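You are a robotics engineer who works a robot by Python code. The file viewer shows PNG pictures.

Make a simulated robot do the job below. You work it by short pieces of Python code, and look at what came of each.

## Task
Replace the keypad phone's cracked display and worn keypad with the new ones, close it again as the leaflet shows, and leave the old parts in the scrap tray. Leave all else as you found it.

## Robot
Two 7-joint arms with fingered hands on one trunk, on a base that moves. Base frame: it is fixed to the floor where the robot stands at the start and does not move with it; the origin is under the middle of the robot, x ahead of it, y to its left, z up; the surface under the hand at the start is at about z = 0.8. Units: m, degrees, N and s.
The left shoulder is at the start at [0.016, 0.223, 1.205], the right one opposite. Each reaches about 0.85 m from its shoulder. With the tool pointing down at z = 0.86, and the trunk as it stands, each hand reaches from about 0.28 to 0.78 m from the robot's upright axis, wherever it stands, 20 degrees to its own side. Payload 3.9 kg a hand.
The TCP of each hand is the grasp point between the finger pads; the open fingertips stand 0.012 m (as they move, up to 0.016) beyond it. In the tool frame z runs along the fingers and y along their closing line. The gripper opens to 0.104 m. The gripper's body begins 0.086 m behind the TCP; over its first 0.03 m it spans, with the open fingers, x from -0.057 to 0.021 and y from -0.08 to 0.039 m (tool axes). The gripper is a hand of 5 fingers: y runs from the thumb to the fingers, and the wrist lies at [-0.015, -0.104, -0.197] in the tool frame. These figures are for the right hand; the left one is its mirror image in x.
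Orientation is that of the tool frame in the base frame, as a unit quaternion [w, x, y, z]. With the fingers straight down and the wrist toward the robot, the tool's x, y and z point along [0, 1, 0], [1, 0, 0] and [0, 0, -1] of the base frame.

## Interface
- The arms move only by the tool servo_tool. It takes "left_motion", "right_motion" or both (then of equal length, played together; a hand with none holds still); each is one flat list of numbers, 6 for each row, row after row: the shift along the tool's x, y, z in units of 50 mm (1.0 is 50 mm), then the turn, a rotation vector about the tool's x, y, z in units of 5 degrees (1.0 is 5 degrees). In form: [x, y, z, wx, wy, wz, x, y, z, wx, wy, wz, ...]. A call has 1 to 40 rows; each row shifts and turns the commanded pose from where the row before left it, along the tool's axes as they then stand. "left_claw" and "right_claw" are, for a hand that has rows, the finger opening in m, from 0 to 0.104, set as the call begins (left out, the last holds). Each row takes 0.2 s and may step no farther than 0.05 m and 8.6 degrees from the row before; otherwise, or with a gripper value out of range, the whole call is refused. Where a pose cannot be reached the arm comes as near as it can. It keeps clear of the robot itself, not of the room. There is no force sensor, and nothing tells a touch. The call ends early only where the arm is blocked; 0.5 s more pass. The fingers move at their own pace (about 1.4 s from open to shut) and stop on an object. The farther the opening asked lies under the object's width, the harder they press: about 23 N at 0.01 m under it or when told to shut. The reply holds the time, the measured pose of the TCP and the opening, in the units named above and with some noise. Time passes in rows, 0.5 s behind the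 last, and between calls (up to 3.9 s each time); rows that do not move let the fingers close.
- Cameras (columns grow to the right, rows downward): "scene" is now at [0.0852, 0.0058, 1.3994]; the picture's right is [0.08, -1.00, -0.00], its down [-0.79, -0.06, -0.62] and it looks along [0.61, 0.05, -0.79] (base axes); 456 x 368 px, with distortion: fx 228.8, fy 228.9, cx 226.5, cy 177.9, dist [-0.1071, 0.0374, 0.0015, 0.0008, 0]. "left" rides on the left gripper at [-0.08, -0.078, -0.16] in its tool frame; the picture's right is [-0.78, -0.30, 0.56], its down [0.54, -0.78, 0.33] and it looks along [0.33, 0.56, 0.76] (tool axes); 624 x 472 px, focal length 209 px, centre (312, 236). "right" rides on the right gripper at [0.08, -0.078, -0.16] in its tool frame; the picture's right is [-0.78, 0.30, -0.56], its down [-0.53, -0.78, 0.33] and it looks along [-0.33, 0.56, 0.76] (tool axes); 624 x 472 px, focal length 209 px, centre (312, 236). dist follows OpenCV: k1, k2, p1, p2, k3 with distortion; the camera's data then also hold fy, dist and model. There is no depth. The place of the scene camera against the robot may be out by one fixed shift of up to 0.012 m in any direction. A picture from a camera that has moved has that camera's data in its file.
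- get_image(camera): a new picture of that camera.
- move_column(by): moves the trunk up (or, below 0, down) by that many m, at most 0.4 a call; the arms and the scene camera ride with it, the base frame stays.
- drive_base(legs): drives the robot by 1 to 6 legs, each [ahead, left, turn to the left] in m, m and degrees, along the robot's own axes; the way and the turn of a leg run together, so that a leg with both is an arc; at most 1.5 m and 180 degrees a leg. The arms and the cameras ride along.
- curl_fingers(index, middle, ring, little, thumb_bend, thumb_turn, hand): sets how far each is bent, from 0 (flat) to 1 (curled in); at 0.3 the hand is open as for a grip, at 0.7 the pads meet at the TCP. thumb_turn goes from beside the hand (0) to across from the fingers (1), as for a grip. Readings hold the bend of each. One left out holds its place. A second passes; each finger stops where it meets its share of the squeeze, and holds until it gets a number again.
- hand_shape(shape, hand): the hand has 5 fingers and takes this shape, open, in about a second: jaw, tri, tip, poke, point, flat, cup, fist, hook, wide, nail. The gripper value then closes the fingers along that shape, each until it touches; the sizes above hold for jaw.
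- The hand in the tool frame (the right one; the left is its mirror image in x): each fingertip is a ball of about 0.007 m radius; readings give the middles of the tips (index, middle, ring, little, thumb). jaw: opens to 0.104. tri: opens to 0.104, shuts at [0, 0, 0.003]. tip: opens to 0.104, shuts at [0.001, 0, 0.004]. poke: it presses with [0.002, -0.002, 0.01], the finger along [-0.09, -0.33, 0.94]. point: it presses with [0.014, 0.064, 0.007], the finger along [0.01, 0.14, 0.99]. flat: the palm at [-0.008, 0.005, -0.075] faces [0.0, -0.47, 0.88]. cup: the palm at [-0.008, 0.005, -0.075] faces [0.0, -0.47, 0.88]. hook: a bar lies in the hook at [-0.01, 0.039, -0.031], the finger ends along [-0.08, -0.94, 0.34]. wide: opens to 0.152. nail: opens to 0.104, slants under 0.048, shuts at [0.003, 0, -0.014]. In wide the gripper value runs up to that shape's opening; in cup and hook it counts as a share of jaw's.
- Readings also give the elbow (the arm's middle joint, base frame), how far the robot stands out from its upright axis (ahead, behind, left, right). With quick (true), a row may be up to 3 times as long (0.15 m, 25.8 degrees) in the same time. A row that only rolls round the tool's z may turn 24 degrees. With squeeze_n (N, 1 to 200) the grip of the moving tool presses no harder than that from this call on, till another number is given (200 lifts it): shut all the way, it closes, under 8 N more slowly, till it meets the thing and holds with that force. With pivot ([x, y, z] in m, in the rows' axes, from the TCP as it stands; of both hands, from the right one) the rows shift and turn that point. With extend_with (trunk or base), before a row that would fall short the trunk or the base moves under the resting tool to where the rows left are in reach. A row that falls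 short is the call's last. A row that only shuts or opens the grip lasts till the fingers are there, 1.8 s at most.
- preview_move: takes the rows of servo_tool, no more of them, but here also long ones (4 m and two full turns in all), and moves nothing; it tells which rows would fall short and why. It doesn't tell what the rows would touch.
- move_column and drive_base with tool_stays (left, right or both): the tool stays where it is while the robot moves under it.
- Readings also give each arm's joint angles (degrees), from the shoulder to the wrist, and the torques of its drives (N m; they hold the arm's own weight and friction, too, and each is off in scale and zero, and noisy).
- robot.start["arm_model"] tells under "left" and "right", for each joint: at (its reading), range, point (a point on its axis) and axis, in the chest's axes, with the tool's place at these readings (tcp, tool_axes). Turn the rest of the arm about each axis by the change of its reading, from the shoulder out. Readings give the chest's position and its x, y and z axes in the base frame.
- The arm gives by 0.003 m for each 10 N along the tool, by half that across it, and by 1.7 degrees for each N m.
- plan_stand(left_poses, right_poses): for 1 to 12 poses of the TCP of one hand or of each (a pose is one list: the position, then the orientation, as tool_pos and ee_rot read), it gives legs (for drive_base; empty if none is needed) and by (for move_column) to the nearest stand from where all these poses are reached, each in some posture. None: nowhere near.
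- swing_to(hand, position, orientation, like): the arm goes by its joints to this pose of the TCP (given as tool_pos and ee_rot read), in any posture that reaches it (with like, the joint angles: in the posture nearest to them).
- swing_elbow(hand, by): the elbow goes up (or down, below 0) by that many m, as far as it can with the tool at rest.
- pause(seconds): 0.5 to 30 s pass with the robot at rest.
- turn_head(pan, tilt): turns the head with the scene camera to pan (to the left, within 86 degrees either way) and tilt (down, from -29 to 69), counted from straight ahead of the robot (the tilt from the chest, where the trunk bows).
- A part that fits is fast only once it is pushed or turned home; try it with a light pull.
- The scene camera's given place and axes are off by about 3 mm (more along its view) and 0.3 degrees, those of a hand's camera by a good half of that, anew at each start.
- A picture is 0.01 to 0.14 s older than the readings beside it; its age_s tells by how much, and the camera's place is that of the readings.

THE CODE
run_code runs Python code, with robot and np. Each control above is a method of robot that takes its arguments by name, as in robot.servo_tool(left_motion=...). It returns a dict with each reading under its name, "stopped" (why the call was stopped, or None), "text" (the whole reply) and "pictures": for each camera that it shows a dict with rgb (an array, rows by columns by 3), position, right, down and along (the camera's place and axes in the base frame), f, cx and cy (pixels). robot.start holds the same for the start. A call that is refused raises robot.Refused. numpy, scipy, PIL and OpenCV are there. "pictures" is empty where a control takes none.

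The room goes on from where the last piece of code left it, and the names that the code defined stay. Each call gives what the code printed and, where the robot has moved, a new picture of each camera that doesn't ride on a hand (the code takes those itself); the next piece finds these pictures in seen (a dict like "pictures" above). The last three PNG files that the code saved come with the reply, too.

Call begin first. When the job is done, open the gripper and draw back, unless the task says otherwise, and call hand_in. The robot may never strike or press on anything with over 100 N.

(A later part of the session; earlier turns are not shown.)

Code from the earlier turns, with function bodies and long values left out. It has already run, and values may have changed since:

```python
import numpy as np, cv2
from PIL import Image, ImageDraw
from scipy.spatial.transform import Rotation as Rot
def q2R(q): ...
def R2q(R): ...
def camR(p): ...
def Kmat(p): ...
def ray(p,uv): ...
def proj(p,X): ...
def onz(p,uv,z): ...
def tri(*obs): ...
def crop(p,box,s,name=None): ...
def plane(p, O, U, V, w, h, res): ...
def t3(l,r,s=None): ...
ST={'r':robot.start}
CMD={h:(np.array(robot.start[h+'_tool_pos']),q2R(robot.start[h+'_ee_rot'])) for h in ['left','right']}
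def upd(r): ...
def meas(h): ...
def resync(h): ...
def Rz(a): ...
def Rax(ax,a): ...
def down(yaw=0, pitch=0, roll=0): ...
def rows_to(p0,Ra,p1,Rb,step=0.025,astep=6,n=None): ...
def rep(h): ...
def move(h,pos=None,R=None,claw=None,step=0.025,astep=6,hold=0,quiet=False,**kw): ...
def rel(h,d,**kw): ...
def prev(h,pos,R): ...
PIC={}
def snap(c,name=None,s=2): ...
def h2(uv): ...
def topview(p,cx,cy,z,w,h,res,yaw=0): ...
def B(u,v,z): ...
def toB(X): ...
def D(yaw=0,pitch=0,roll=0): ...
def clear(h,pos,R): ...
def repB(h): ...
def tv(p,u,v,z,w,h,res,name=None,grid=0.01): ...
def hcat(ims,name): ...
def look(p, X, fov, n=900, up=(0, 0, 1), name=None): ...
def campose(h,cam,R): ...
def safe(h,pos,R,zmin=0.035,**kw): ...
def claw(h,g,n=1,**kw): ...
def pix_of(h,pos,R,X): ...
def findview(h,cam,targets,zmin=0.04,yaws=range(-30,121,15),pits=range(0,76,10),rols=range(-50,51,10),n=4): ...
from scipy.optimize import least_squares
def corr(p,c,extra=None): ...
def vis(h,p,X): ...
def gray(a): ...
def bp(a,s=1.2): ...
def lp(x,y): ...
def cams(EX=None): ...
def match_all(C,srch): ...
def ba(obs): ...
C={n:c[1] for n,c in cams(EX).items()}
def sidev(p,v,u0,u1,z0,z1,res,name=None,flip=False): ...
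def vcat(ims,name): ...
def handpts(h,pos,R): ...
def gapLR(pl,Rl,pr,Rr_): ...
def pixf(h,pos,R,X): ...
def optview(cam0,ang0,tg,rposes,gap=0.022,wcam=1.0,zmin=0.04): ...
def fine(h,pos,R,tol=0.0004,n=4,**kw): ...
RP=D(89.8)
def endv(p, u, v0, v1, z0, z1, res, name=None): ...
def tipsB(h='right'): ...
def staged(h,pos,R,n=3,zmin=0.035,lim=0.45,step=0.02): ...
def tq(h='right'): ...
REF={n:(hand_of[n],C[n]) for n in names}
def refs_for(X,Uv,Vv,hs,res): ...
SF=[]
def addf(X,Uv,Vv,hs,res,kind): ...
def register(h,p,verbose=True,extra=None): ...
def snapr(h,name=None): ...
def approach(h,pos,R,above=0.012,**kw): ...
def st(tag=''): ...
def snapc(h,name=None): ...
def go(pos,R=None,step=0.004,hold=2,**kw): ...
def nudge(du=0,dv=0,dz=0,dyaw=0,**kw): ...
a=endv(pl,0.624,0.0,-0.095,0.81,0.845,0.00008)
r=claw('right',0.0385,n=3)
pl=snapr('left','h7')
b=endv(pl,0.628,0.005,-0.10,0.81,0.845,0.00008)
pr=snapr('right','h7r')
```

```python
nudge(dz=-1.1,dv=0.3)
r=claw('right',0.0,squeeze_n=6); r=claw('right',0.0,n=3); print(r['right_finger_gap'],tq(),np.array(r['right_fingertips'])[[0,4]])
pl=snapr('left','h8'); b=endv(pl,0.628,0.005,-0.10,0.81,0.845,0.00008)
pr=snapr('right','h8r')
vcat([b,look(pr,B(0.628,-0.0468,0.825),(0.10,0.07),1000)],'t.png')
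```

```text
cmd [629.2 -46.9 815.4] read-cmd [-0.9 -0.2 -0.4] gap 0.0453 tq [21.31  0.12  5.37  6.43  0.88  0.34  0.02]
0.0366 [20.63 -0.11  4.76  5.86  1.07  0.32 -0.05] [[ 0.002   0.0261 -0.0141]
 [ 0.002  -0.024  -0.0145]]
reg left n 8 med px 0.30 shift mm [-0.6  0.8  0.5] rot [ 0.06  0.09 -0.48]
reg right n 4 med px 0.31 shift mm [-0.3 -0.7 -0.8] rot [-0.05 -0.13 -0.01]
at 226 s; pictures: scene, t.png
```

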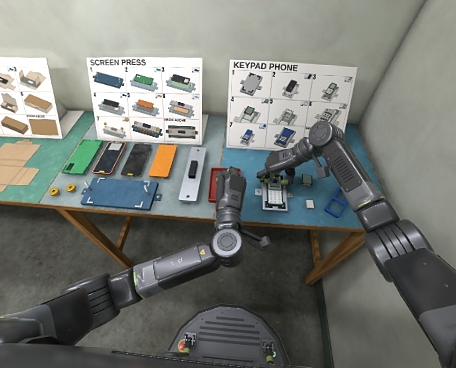

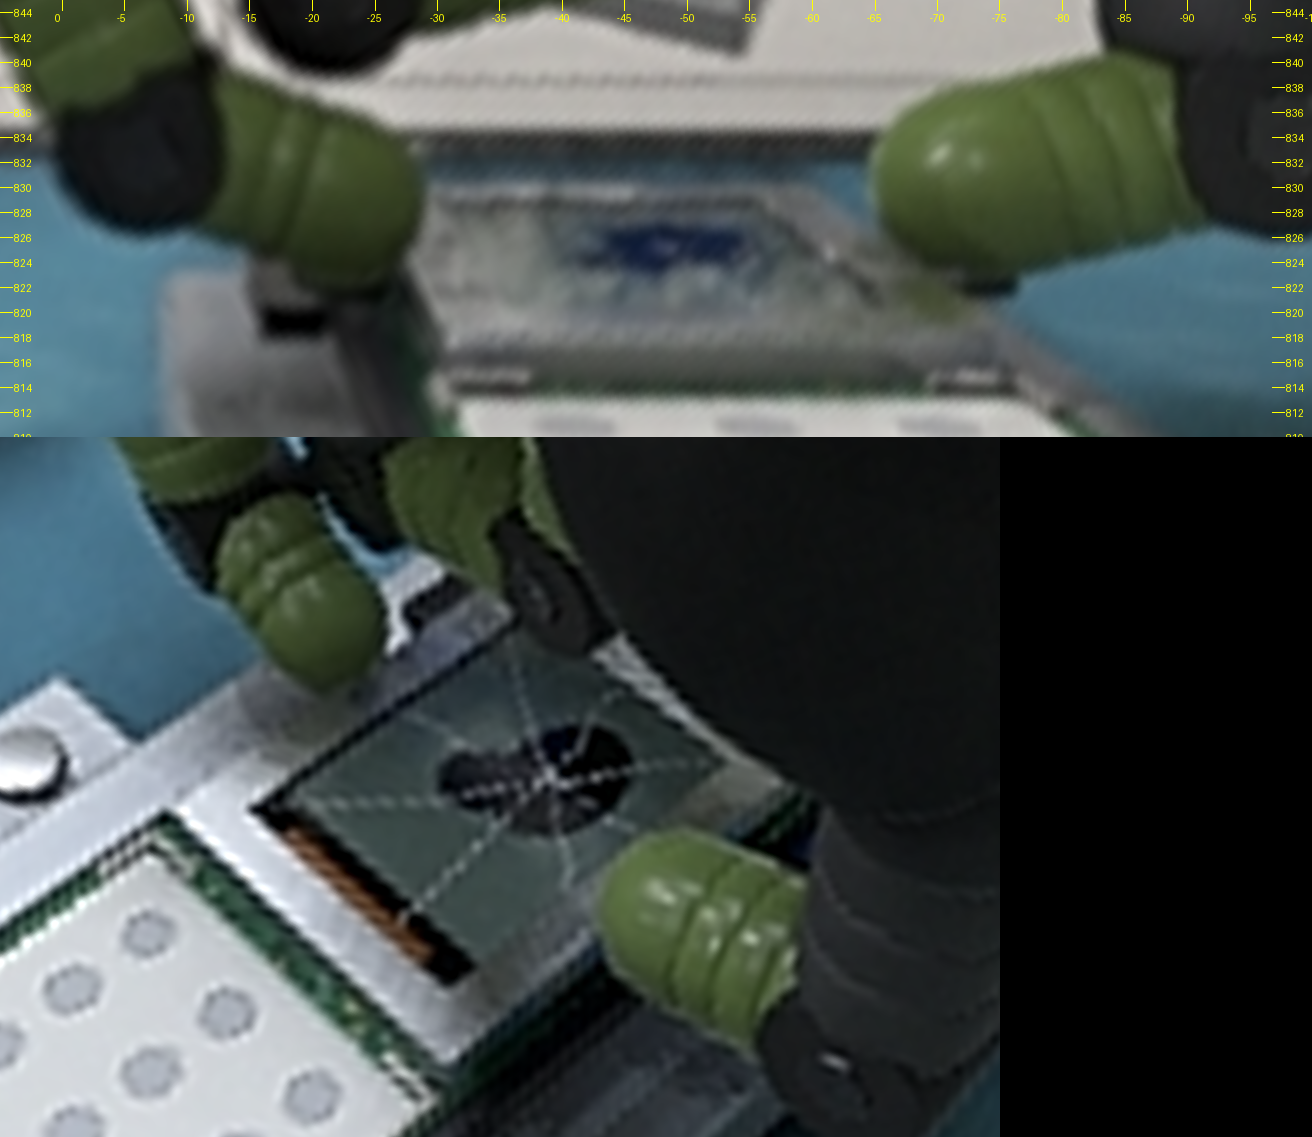

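```python
r=claw('right',0.0,squeeze_n=10,n=3); print(r['right_finger_gap'],tq(),np.array(r['right_fingertips'])[[0,4]])
nudge(dz=3,step=0.001); print(np.array(ST['r']['right_fingertips'])[[0,4]])
pl=snapr('left','h9'); b=endv(pl,0.628,0.005,-0.10,0.81,0.845,0.00008)
pr=snapr('right','h9r')
vcat([b,look(pr,B(0.628,-0.0468,0.825),(0.10,0.07),1000)],'t.png')
```

```text
0.0366 [20.94 -0.27  4.56  5.95  1.06  0.17  0.  ] [[ 0.002   0.0261 -0.0141]
 [ 0.002  -0.024  -0.0145]]
cmd [629.2 -46.9 818.4] read-cmd [0.2 1.1 0.3] gap 0.0359 tq [20.66  0.86  5.92  6.45  0.97  0.4  -0.07]
[[ 0.002   0.0261 -0.0141]
 [ 0.002  -0.024  -0.0145]]
reg left n 7 med px 0.30 shift mm [-0.9  1.   0.5] rot [ 0.06  0.09 -0.46]
reg right n 4 med px 0.30 shift mm [ 0.1 -0.4 -0.6] rot [-0.03 -0.05 -0.05]
at 228 s; pictures: scene, t.png
```

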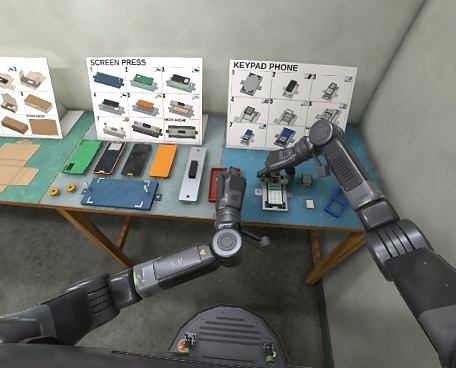

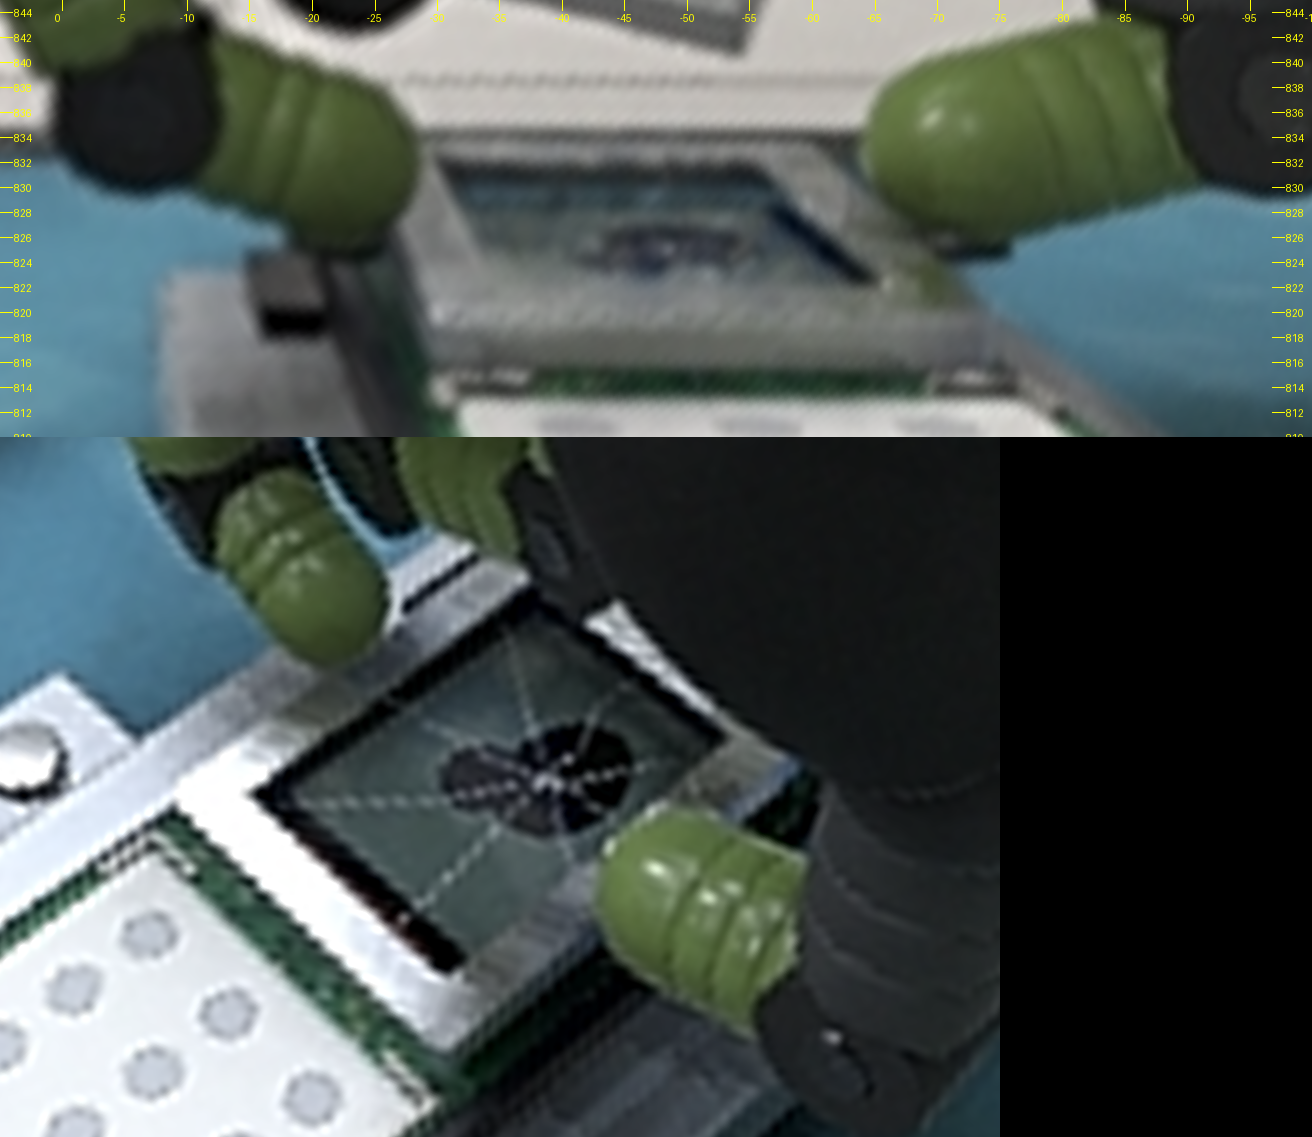

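```python
nudge(dz=12,step=0.003)
pl=snapr('left','h10'); b=endv(pl,0.628,0.005,-0.10,0.81,0.855,0.00008)
pr=snapr('right','h10r')
vcat([b,look(pr,B(0.628,-0.0468,0.835),(0.10,0.07),1000)],'t.png')
hcat([tv(PIC['g1'],0.567,-0.153,0.81,0.05,0.05,0.0001,grid=0.005),tv(C['b8'],0.567,-0.153,0.81,0.05,0.05,0.0001,grid=0.005),tv(C['c5'],0.567,-0.153,0.81,0.05,0.05,0.0001,grid=0.005)],'t2.png')
```

```text
cmd [629.2 -46.9 830.4] read-cmd [0.7 0.4 1.4] gap 0.0359 tq [22.49  0.42  5.79  5.56  0.97  0.43 -0.08]
reg left n 7 med px 0.26 shift mm [-0.7  1.   0.4] rot [ 0.12  0.07 -0.5 ]
reg right n 6 med px 0.82 shift mm [-0.2 -0.7  0.1] rot [-0.03 -0.11  0.03]
at 229 s; pictures: scene, t.png, t2.png
```

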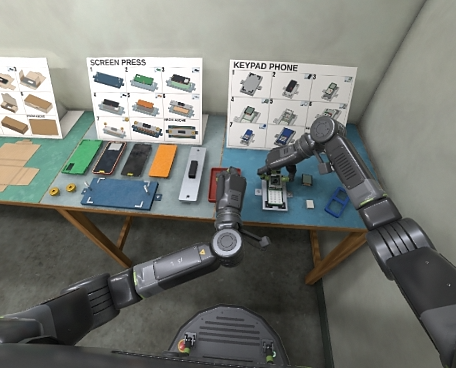

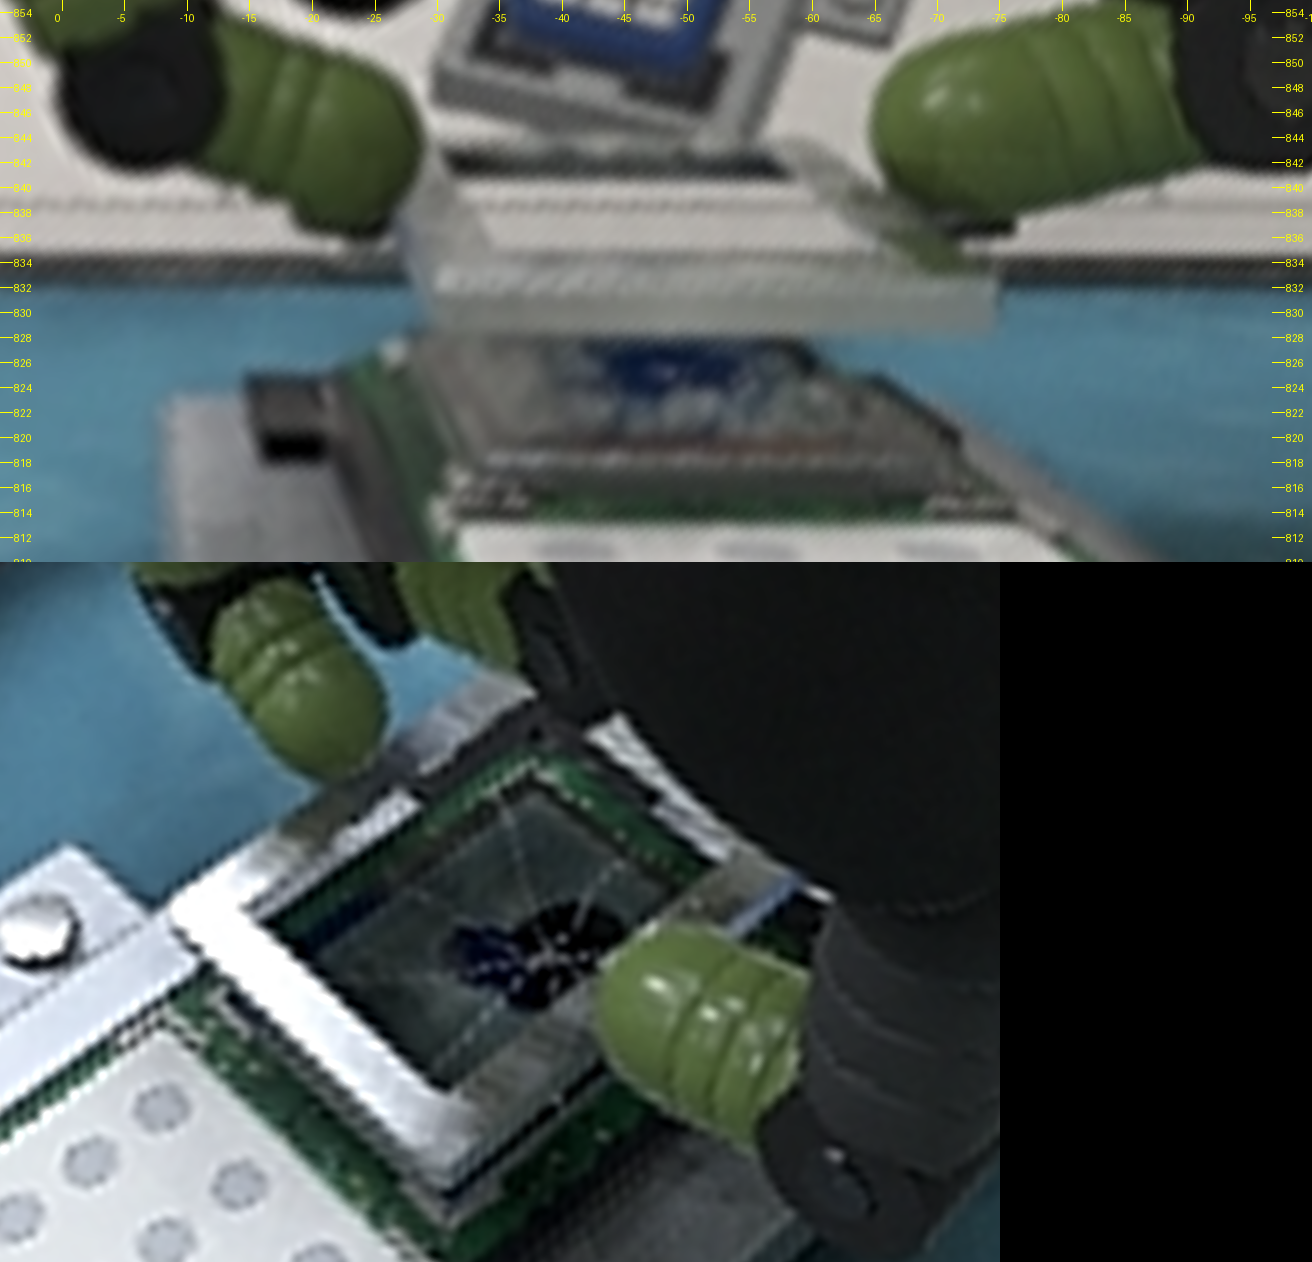

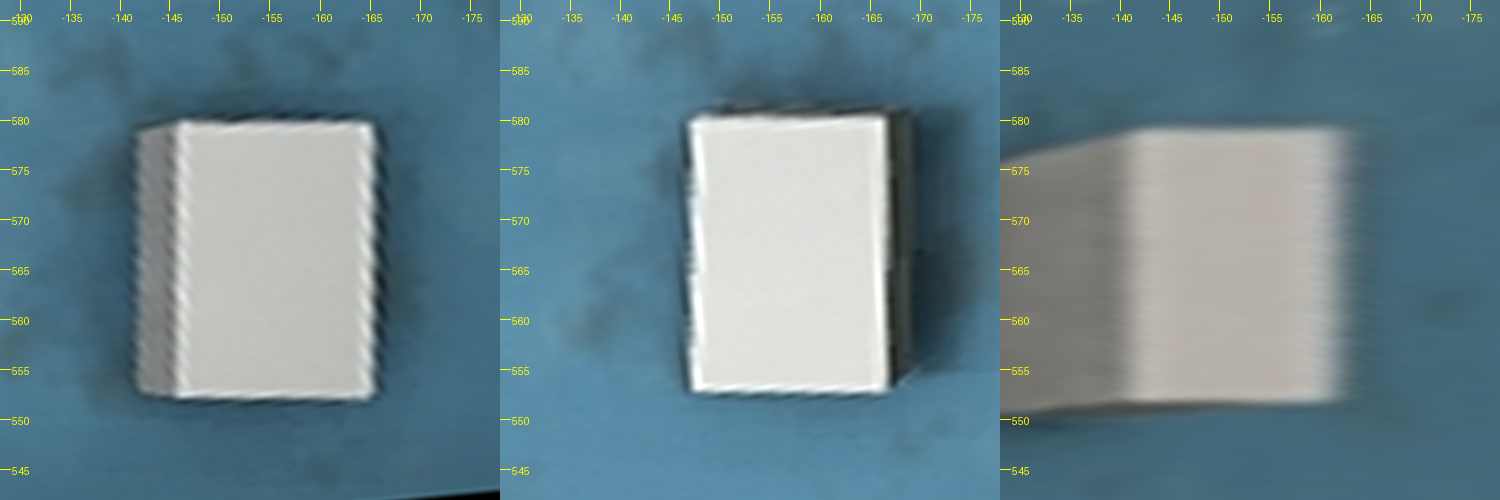

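```python
go(B(0.635,-0.047,0.836),step=0.004,hold=0)
go(B(0.718,-0.047,0.836),step=0.01,hold=0)
go(B(0.718,-0.047,0.803),step=0.006)
pr=snapr('right','i1r'); a=look(pr,B(0.717,-0.047,0.808),(0.10,0.07),800)
go(B(0.718,-0.047,0.7975),step=0.002)
go(B(0.718,-0.047,0.7958),step=0.001)
pr=snapr('right','i2r'); b=look(pr,B(0.717,-0.047,0.803),(0.10,0.07),800)
hcat([a,b],'t.png'); repB('right')
```

```text
cmd [635. -47. 836.] read-cmd [0.5 0.4 0.5] gap 0.0359 tq [22.04 -0.03  5.25  5.67  0.84  0.29  0.03]
cmd [718. -47. 836.] read-cmd [-9.3  0.3  0.4] gap 0.0359 tq [25.92 -0.71  1.34  6.52  0.89  0.01  0.03]
cmd [718. -47. 803.] read-cmd [-10.2   0.2  26.7] gap 0.0359 tq [25.84 -0.25  2.37  6.48  0.87 -0.16 -0.03]
register: too few 0
cmd [718.  -47.  797.5] read-cmd [-13.1   0.1  27.1] gap 0.0359 tq [25.98 -0.61  1.85  5.7   0.92 -0.02 -0.09]
cmd [718.  -47.  795.8] read-cmd [-12.2  -1.2  28. ] gap 0.0359 tq [25.93 -0.37  1.86  5.72  0.97 -0.05 -0.04]
register: too few 0
right B [ 0.7058 -0.0482  0.8238] elbow [ 0.423  -0.1588  1.1048] j [70.3, 2.3, -34.0, 10.9, 70.3, -77.9, -93.8] out [0.671, 0.356, 0.353, 0.292]
at 236 s; pictures: scene, t.png
```

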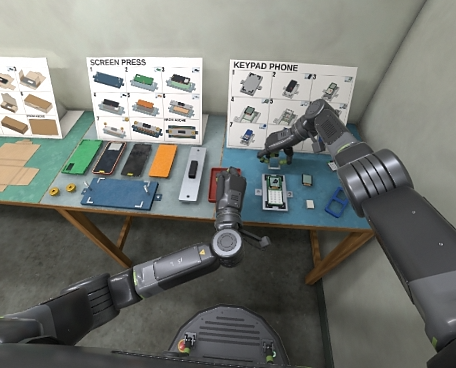

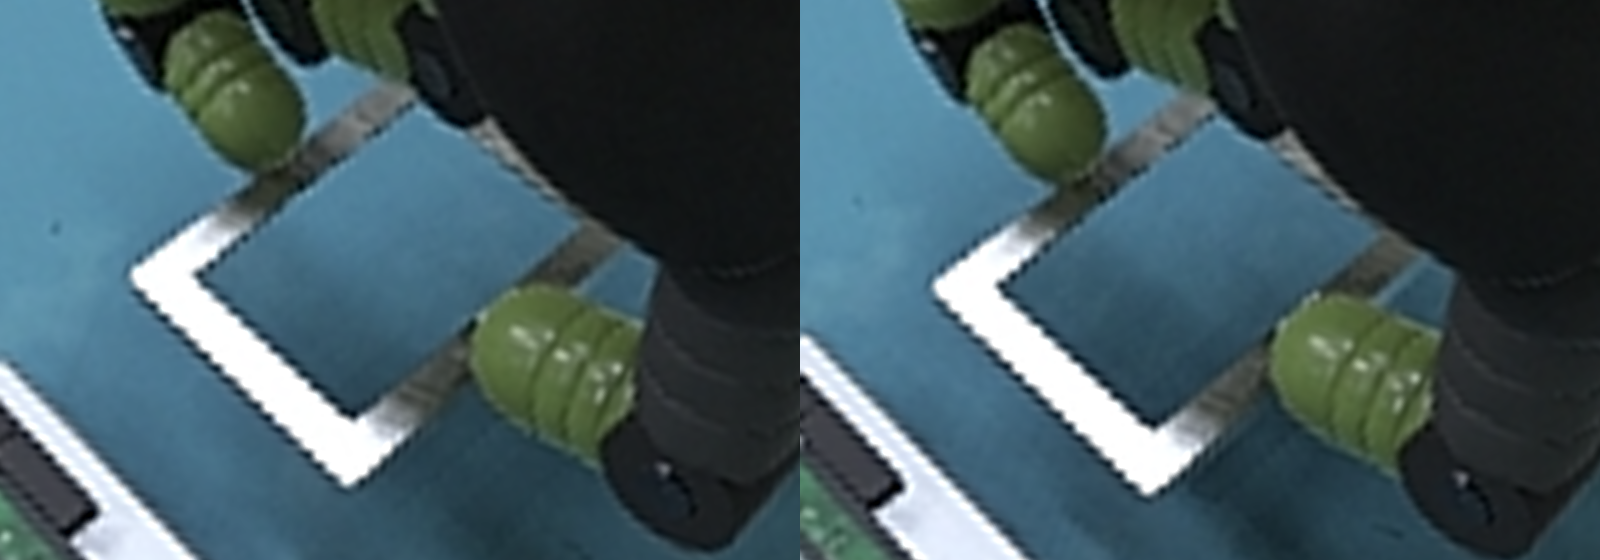

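```python
print(ST['r']['text'][:200],'...',ST['r']['text'][-250:])
_move=move
def move(h,pos=None,R=None,**kw):
    r=_move(h,pos,R,**kw)
    if 'short' in r['text'] or 'reach' in r['text']:
        print([l for l in r['text'].split('\n') if 'short' in l or 'reach' in l]); raise RuntimeError('fell short')
    return r
resync('right')
def rebias(h,n=6):
    E=[];ER=[]
    for i in range(n):
        _move(h,CMD[h][0]+[0,0,0.001*(1 if i%2==0 else -1)],quiet=True,hold=2)
        p,R=meas(h); E.append(p-CMD[h][0]); ER.append(Rot.from_matrix(R@CMD[h][1].T).as_rotvec())
    e=np.mean(E,0); er=np.mean(ER,0); print('bias',toB(e)*1000,np.degrees(er),'sd',np.std(E,0)*1000)
    CMD[h]=(CMD[h][0]+e,Rot.from_rotvec(er).as_matrix()@CMD[h][1])
_move('right',CMD['right'][0]+B(-0.015,0,0.008),step=0.005,hold=2)
rebias('right',8); repB('right')
RF=D(45)
print(prev('right',B(0.722,-0.04,0.796),RF).split('\n')[0],clear('right',B(0.722,-0.04,0.796),RF), gapLR(*CMD['left'],B(0.722,-0.04,0.796),RF))
```

```text
clock: 235.5
left_tool_pos: [0.5952, 0.0088, 0.8725]
left_ee_rot: [0.172, 0.714, 0.519, 0.436]
left_finger_gap: 0.0026
left_shape: tri
left_bend: [0.68, 0.67, 0.95, 0.96, 0.69, 1.0]
left_fingertips: [ ... 3]
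robot x, y, heading: [0.1084, 0.0508, -8.9]
stands out: [0.671, 0.356, 0.353, 0.292]
chest position: [0.0852, 0.0542, 1.2043]
chest axes: [[0.9874, -0.1569, -0.0224], [0.1569, 0.9876, 0.0002], [0.0221, -0.0037, 0.9997]]
head pan, tilt: [4.7, 50.8]
right t 237.0 pos [ 0.6734 -0.1536  0.8331] err mm [-1.4  2.1  1.3] rot err [ 0.   0.1 -0. ] gap 0.0364 stopped None
bias [-0.4375  1.0226  1.75  ] [ 0.0094  0.1142 -0.0006] sd [0.8992 0.471  0.75  ]
right B [ 0.6909 -0.0468  0.8335] elbow [ 0.4058 -0.1964  1.0568] j [61.3, 8.8, -34.3, 34.6, 69.5, -82.1, -81.7] out [0.655, 0.356, 0.353, 0.334]
every row is in reach {'bench': -0.001, 'leaf': 0.002, 'wall': 0.241} 0.06189854298180295
at 243 s; pictures: scene
```

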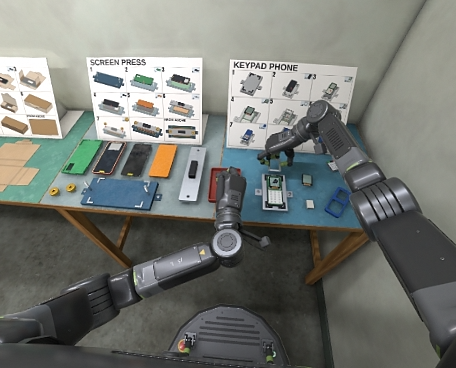

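```python
def move(h,pos=None,R=None,**kw):
    r=_move(h,pos,R,**kw)
    e=np.linalg.norm(meas(h)[0]-CMD[h][0])
    if e>0.007 or r['stopped']:
        print(r['text'][:300],'...',r['text'][-300:]); raise RuntimeError('pose not reached: %.1f mm'%(e*1000))
    return r
RF=D(60)
print(prev('right',B(0.712,-0.06,0.796),RF).split('\n')[0],clear('right',B(0.712,-0.06,0.796),RF))
go(B(0.712,-0.06,0.834),RF,step=0.008,astep=3,hold=0)
go(B(0.712,-0.06,0.804),step=0.005)
pr=snapr('right','i1r'); a=look(pr,B(0.712,-0.06,0.808),(0.12,0.09),800)
go(B(0.712,-0.06,0.798),step=0.002)
go(B(0.712,-0.06,0.7958),step=0.001)
pr=snapr('right','i2r'); b=look(pr,B(0.712,-0.06,0.803),(0.12,0.09),800)
hcat([a,b],'t.png'); repB('right')
```

```text
every row is in reach {'bench': -0.001, 'leaf': 0.014, 'wall': 0.207}
cmd [712. -60. 834.] read-cmd [ 0.  -0.5 -0.5] gap 0.036 tq [24.13 -0.27  5.12  6.34  0.81  0.81 -0.07]
cmd [712. -60. 804.] read-cmd [-0.3  0.5 -1.1] gap 0.036 tq [22.8   0.09  4.45  6.95  0.65  0.68  0.02]
reg right n 5 med px 0.31 shift mm [-0.2 -1.5 -2.1] rot [-0.04 -0.13 -0.3 ]
cmd [712. -60. 798.] read-cmd [-1.6  0.1 -0.6] gap 0.036 tq [23.79  0.21  4.35  6.61  0.62  0.58 -0.05]
cmd [712.  -60.  795.8] read-cmd [ 0.1  0.3 -1.1] gap 0.036 tq [22.99 -0.19  3.79  6.2   0.66  0.56 -0.03]
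reg right n 5 med px 0.28 shift mm [-0.3 -2.  -1. ] rot [ 0.03 -0.16 -0.27]
right B [ 0.7121 -0.0597  0.7947] elbow [ 0.374  -0.2159  1.0133] j [52.2, 12.1, -31.7, 45.7, 60.5, -65.8, -54.1] out [0.679, 0.356, 0.353, 0.354]
at 250 s; pictures: scene, t.png
```

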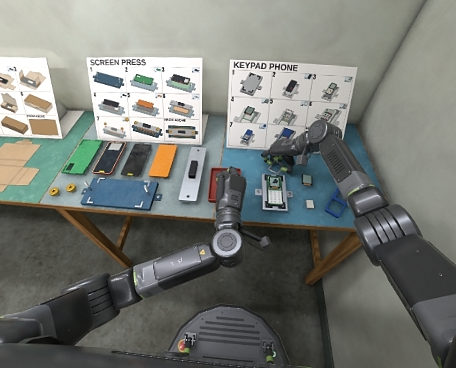

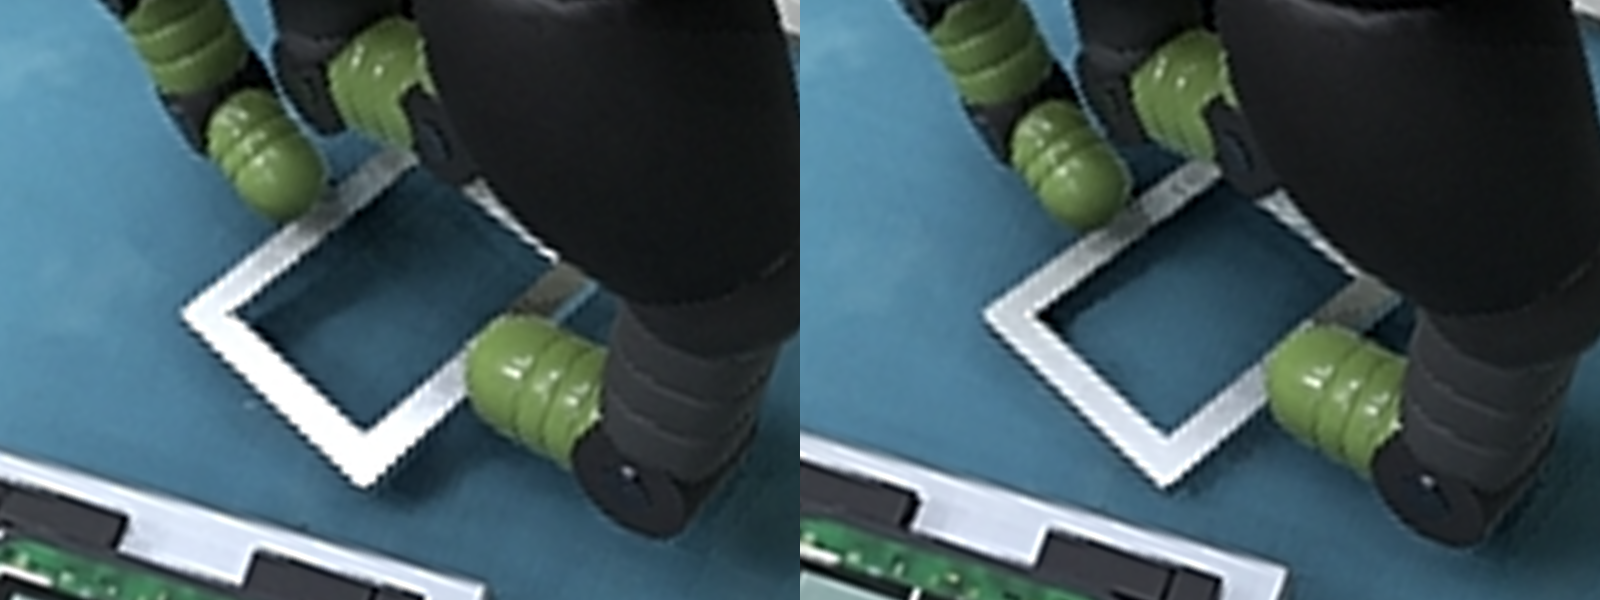

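```python
r=claw('right',0.045,squeeze_n=5); r=claw('right',0.045,n=2); print(r['right_finger_gap'],tq())
nudge(dz=12,step=0.003,hold=0); nudge(dz=55,step=0.012)
staged('right',B(0.69,-0.125,0.858),D(0,10),3); move('right',hold=2,quiet=True)
j1=snapr('right','j1')
hcat([tv(j1,0.603,-0.0467,0.8237,0.07,0.13,0.0001,grid=0.005),tv(j1,0.711,-0.06,0.804,0.08,0.08,0.0001,grid=0.005)],'t.png')
```

```text
0.0438 [23.39  0.1   4.18  6.87  0.72  0.68 -0.04]
cmd [712.  -60.  807.8] read-cmd [-0.3 -0.3  0. ] gap 0.0438 tq [23.01  0.27  4.61  6.73  0.67  0.78  0.01]
cmd [712.  -60.  862.8] read-cmd [ 0.2 -0.8 -0.5] gap 0.0438 tq [23.93  0.28  5.05  6.1   0.72  0.77 -0.09]
right t 258.5 pos [ 0.6611 -0.2314  0.8568] err mm [-0.9  0.  -1.2] rot err [ 0.  -0.2 -0. ] gap 0.0438 stopped None
right B [ 0.6892 -0.1251  0.8568] elbow [ 0.2878 -0.2522  0.9415] j [31.1, 18.3, -23.8, 91.1, 9.6, -68.0, 24.9] out [0.653, 0.356, 0.352, 0.391]
reg right n 12 med px 0.23 shift mm [-0.3 -1.1 -1.7] rot [-0.04  0.1  -0.  ]
at 259 s; pictures: scene, t.png
```

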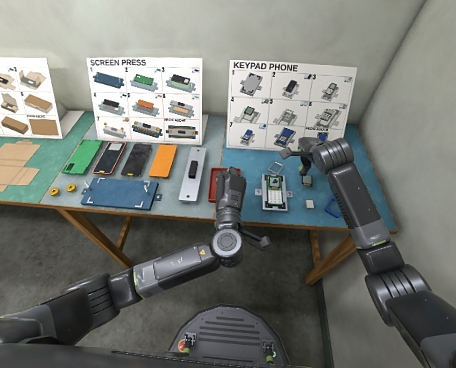

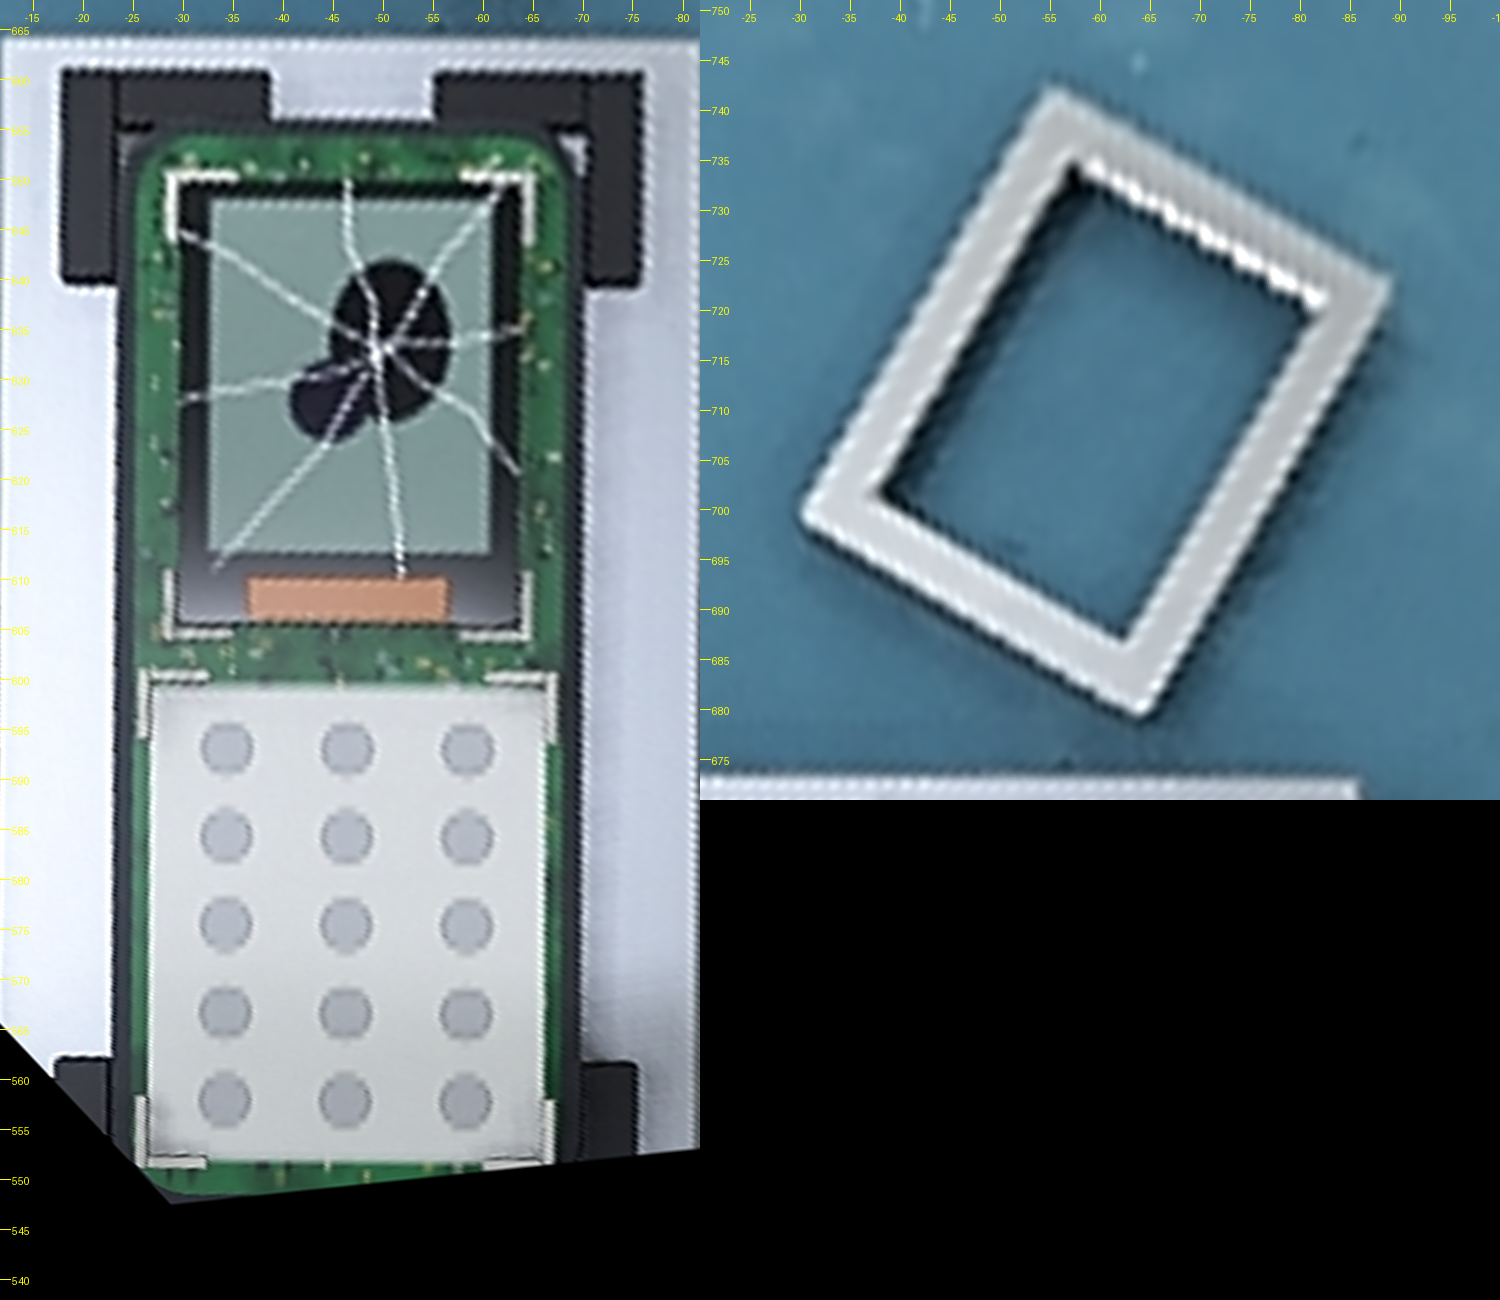

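```python
CMD['right']=(CMD['right'][0]+B(-0.0002,-0.0006,-0.0008),CMD['right'][1])
REF['j1']=('right',j1); REF['g1']=('right',PIC['g1'])
# drop bench marks that things now cover; add the key domes as marks
SF=[f for f in SF if not(f[5]=='bench' and toB(f[0])[0]>0.68 and -0.10<toB(f[0])[1]<-0.015)]
DOTS=[(B(u,v,0.8212),B(0,-1,0),B(-1,0,0),0.0045,0.00025,'dot','j1') for u in (0.5933,0.5843,0.5754,0.5665,0.5577) for v in (-0.0344,-0.0465,-0.0586)]
def register(h,p,verbose=True,feat=None,sp=0.0006,sr=0.003):
    e=np.zeros(6); q=p; F=SF+DOTS if feat is None else feat
    for srch in (0.004,0.0015):
        Xs=[];uvs=[];ws=[];kinds=[]
        for X,Uv,Vv,hs,res,kind,ref in F:
            cs=np.array([X+a*hs*Uv+b*hs*Vv for a in(-1,1) for b in(-1,1)])
            if not vis(h,q,cs) and not(kind=='dot' and h=='right' and np.all(proj(q,cs)[:,0]<300) and np.all(proj(q,cs)[:,0]>3)): continue
            uv=proj(q,np.array([X,X+Uv*0.001,X+Vv*0.001])); s=np.linalg.svd(uv[1:]-uv[0])[1]
            if s[1]*res*1000<(0.12 if kind!='dot' else 0.07): continue
            m=int(round(srch/res)); k=int(round(hs/res)); N=k+m
            def rect(c): return bp(plane(c,X-(Uv+Vv)*N*res,Uv,Vv,(2*N+1)*res,(2*N+1)*res,res))
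            rp=REF[ref][1] if isinstance(ref,str) else ref
            cc=cv2.matchTemplate(rect(q),rect(rp)[m:-m,m:-m],cv2.TM_CCOEFF_NORMED); _,mx,_,(a,b)=cv2.minMaxLoc(cc)
            if mx<(0.7 if kind=='dot' else 0.65) or a in(0,2*m) or b in (0,2*m): continue
            da=0.5*(cc[b,a-1]-cc[b,a+1])/(cc[b,a-1]-2*cc[b,a]+cc[b,a+1]); db=0.5*(cc[b-1,a]-cc[b+1,a])/(cc[b-1,a]-2*cc[b,a]+cc[b+1,a])
            Xs.append(X); uvs.append(proj(q,X+Uv*(a+da-m)*res+Vv*(b+db-m)*res)); kinds.append(kind)
        if len(Xs)<3:
            print('register: too few',len(Xs)); return q
        Xs=np.array(Xs); uvs=np.array(uvs); pri=np.array([sp]*3+[sr]*3)
        def f(e):
            r=(proj(corr(p,e),Xs)-uvs).ravel()/0.2
            return np.r_[np.sign(r)*np.sqrt(4*np.log1p(r*r/4)+1e-12),e/pri]
        def f0(e): return np.r_[(proj(corr(p,e),Xs)-uvs).ravel()/0.5,e/pri]
        e=least_squares(f0,e,x_scale=1e-3,loss='soft_l1').x
        e=least_squares(f,e,x_scale=1e-3).x; q=corr(p,e)
    rr=np.linalg.norm(proj(q,Xs)-uvs,axis=1); kinds=np.array(kinds)
    if verbose: print('reg',h,{k:(int((kinds==k).sum()),round(float(np.median(rr[kinds==k])),2)) for k in map(str,set(kinds))},'shift mm',np.round(toB(q['position']-p['position'])*1000,1),'rot',np.round(np.degrees(e[3:]),2))
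    return q
claw('right',0.0375,n=3)
staged('right',B(0.65,-0.09,0.875),D(45),2)
staged('right',B(0.6292,-0.0468,0.86),RP,2)
go(B(0.6292,-0.0468,0.828),RP,step=0.008)
go(B(0.6292,-0.0468,0.8175),RP,step=0.003)
def both(name,u=0.628,z=0.825,zr=(0.81,0.845)):
    pl=snapr('left',name+'l'); b=endv(pl,u,0.0,-0.095,zr[0],zr[1],0.00008)
    pr=snapr('right',name+'r')
    vcat([b,look(pr,B(u,-0.0468,z),(0.10,0.07),1100)],'t.png'); return pl,pr
both('k1')
```

```text
right t 263.0 pos [ 0.6283 -0.1902  0.8752] err mm [0.4 0.4 0.2] rot err [ 0.1 -0.1 -0. ] gap 0.037 stopped None
right B [ 0.6503 -0.0896  0.8752] elbow [ 0.3204 -0.2912  0.9836] j [41.2, 25.6, -29.7, 85.5, 51.9, -74.5, -18.6] out [0.613, 0.356, 0.352, 0.433]
right t 265.6 pos [ 0.6131 -0.145   0.86  ] err mm [-1.  -0.3  0. ] rot err [ 0.2 -0.1  0.1] gap 0.037 stopped None
right B [ 0.6282 -0.0473  0.86  ] elbow [ 0.3638 -0.253   1.0141] j [50.6, 19.3, -36.0, 66.4, 73.2, -86.1, -65.1] out [0.595, 0.356, 0.352, 0.398]
cmd [629.2 -46.8 828. ] read-cmd [-0.4  0.6 -0.6] gap 0.037 tq [21.57  0.26  5.53  5.75  0.82  0.55 -0.03]
cmd [629.2 -46.8 817.5] read-cmd [-0.7  0.  -2.9] gap 0.037 tq [21.25  0.52  5.62  6.43  0.91  0.36 -0.05]
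reg left {'leaf': (6, 0.26), 'dot': (15, 0.24), 'bench': (2, 0.26)} shift mm [-1.1  1.2  1. ] rot [ 0.03  0.18 -0.5 ]
reg right {'dot': (15, 0.08), 'bench': (5, 0.41)} shift mm [-0.3 -0.4 -1.9] rot [-0.   -0.11 -0.03]
at 268 s; pictures: scene, t.png
```

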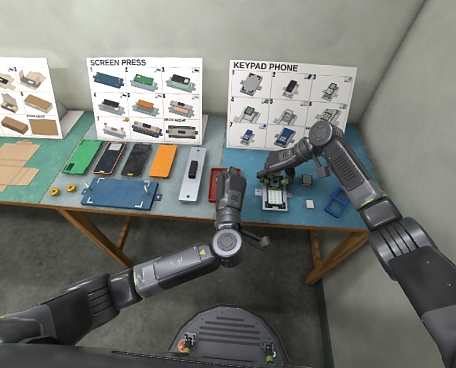

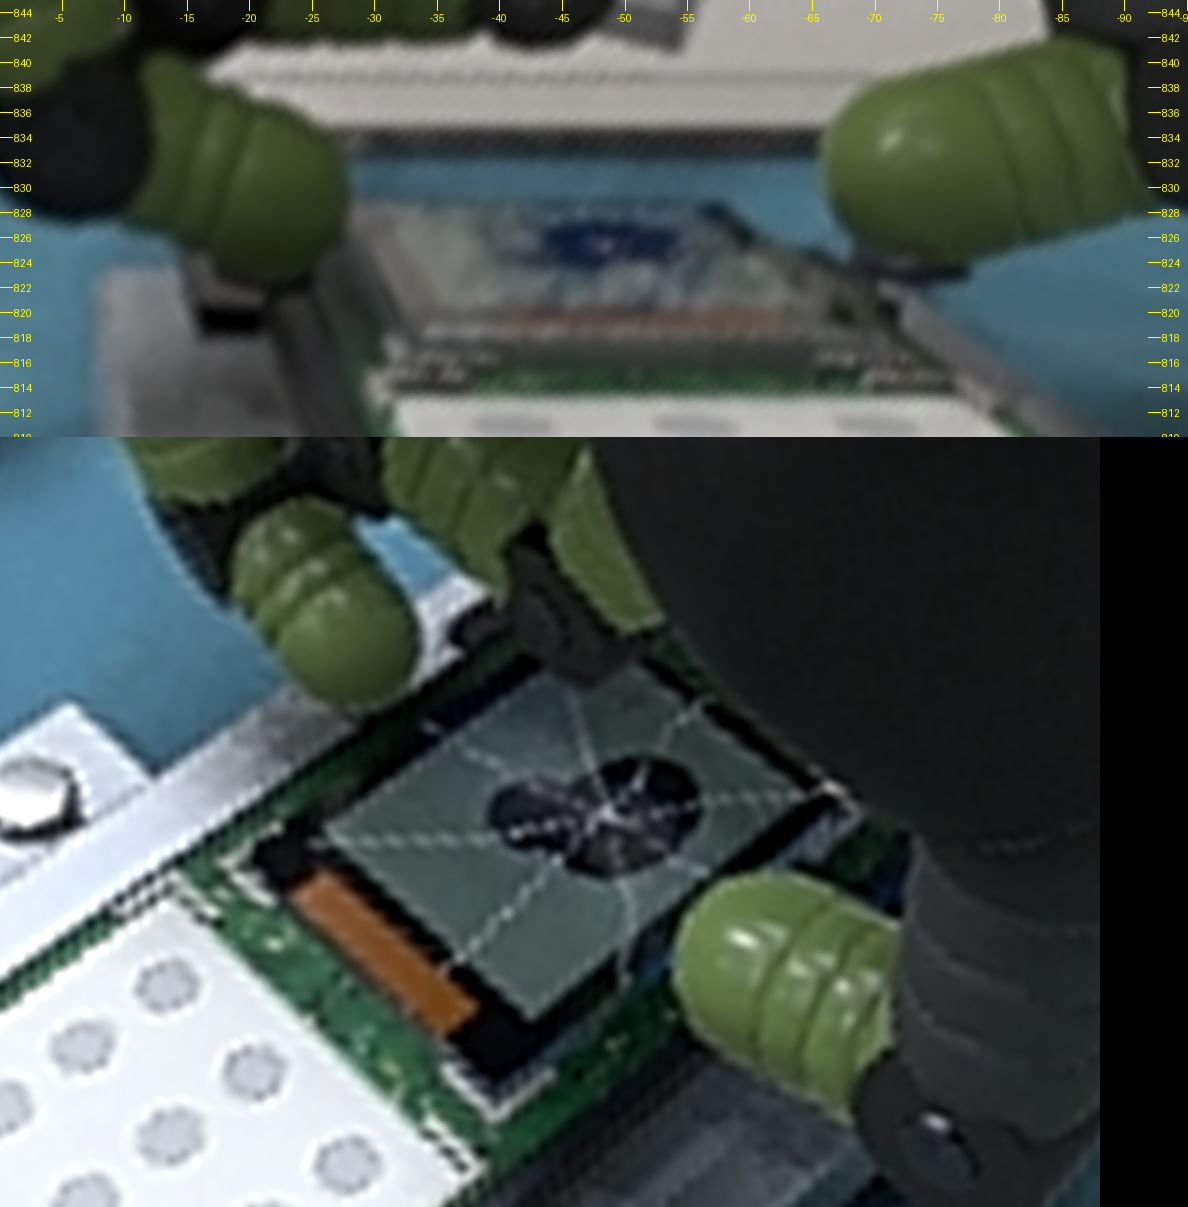

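```python
nudge(dz=-1.6,step=0.001)
r=claw('right',0.0,squeeze_n=5); r=claw('right',0.0,n=3); print(r['right_finger_gap'],tq(),np.array(r['right_fingertips'])[[0,4]])
pl,pr=both('k2'); a=Image.open('t.png').copy(); a.save('t2.png')
nudge(dz=4,step=0.001)
pl,pr=both('k3')
```

```text
cmd [629.2 -46.8 815.9] read-cmd [-0.2  0.1 -0.7] gap 0.037 tq [21.6  -0.18  5.68  5.97  0.9   0.36  0.  ]
0.0292 [20.52  0.92  5.23  5.43  0.48 -0.02 -0.03] [[ 0.0022  0.0215 -0.0137]
 [ 0.0019 -0.0228 -0.0152]]
reg left {'leaf': (6, 0.23), 'dot': (15, 0.2), 'bench': (2, 0.21)} shift mm [-1.3  1.2  1. ] rot [ 0.01  0.18 -0.47]
reg right {'dot': (15, 0.08), 'bench': (5, 0.41)} shift mm [ 0.1 -0.7 -1.3] rot [-0.06 -0.1  -0.05]
cmd [629.2 -46.8 819.9] read-cmd [ 0.2 -0.5 -0.2] gap 0.0291 tq [22.03  1.    5.57  5.16  0.58  0.08 -0.05]
reg left {'leaf': (3, 0.1), 'dot': (14, 0.16), 'bench': (2, 0.5)} shift mm [-1.3  1.2  1. ] rot [ 0.06  0.17 -0.46]
reg right {'dot': (15, 0.08), 'bench': (4, 0.3)} shift mm [ 0.  -0.7 -1.6] rot [-0.11 -0.09 -0.08]
at 273 s; pictures: scene, t2.png, t.png
```

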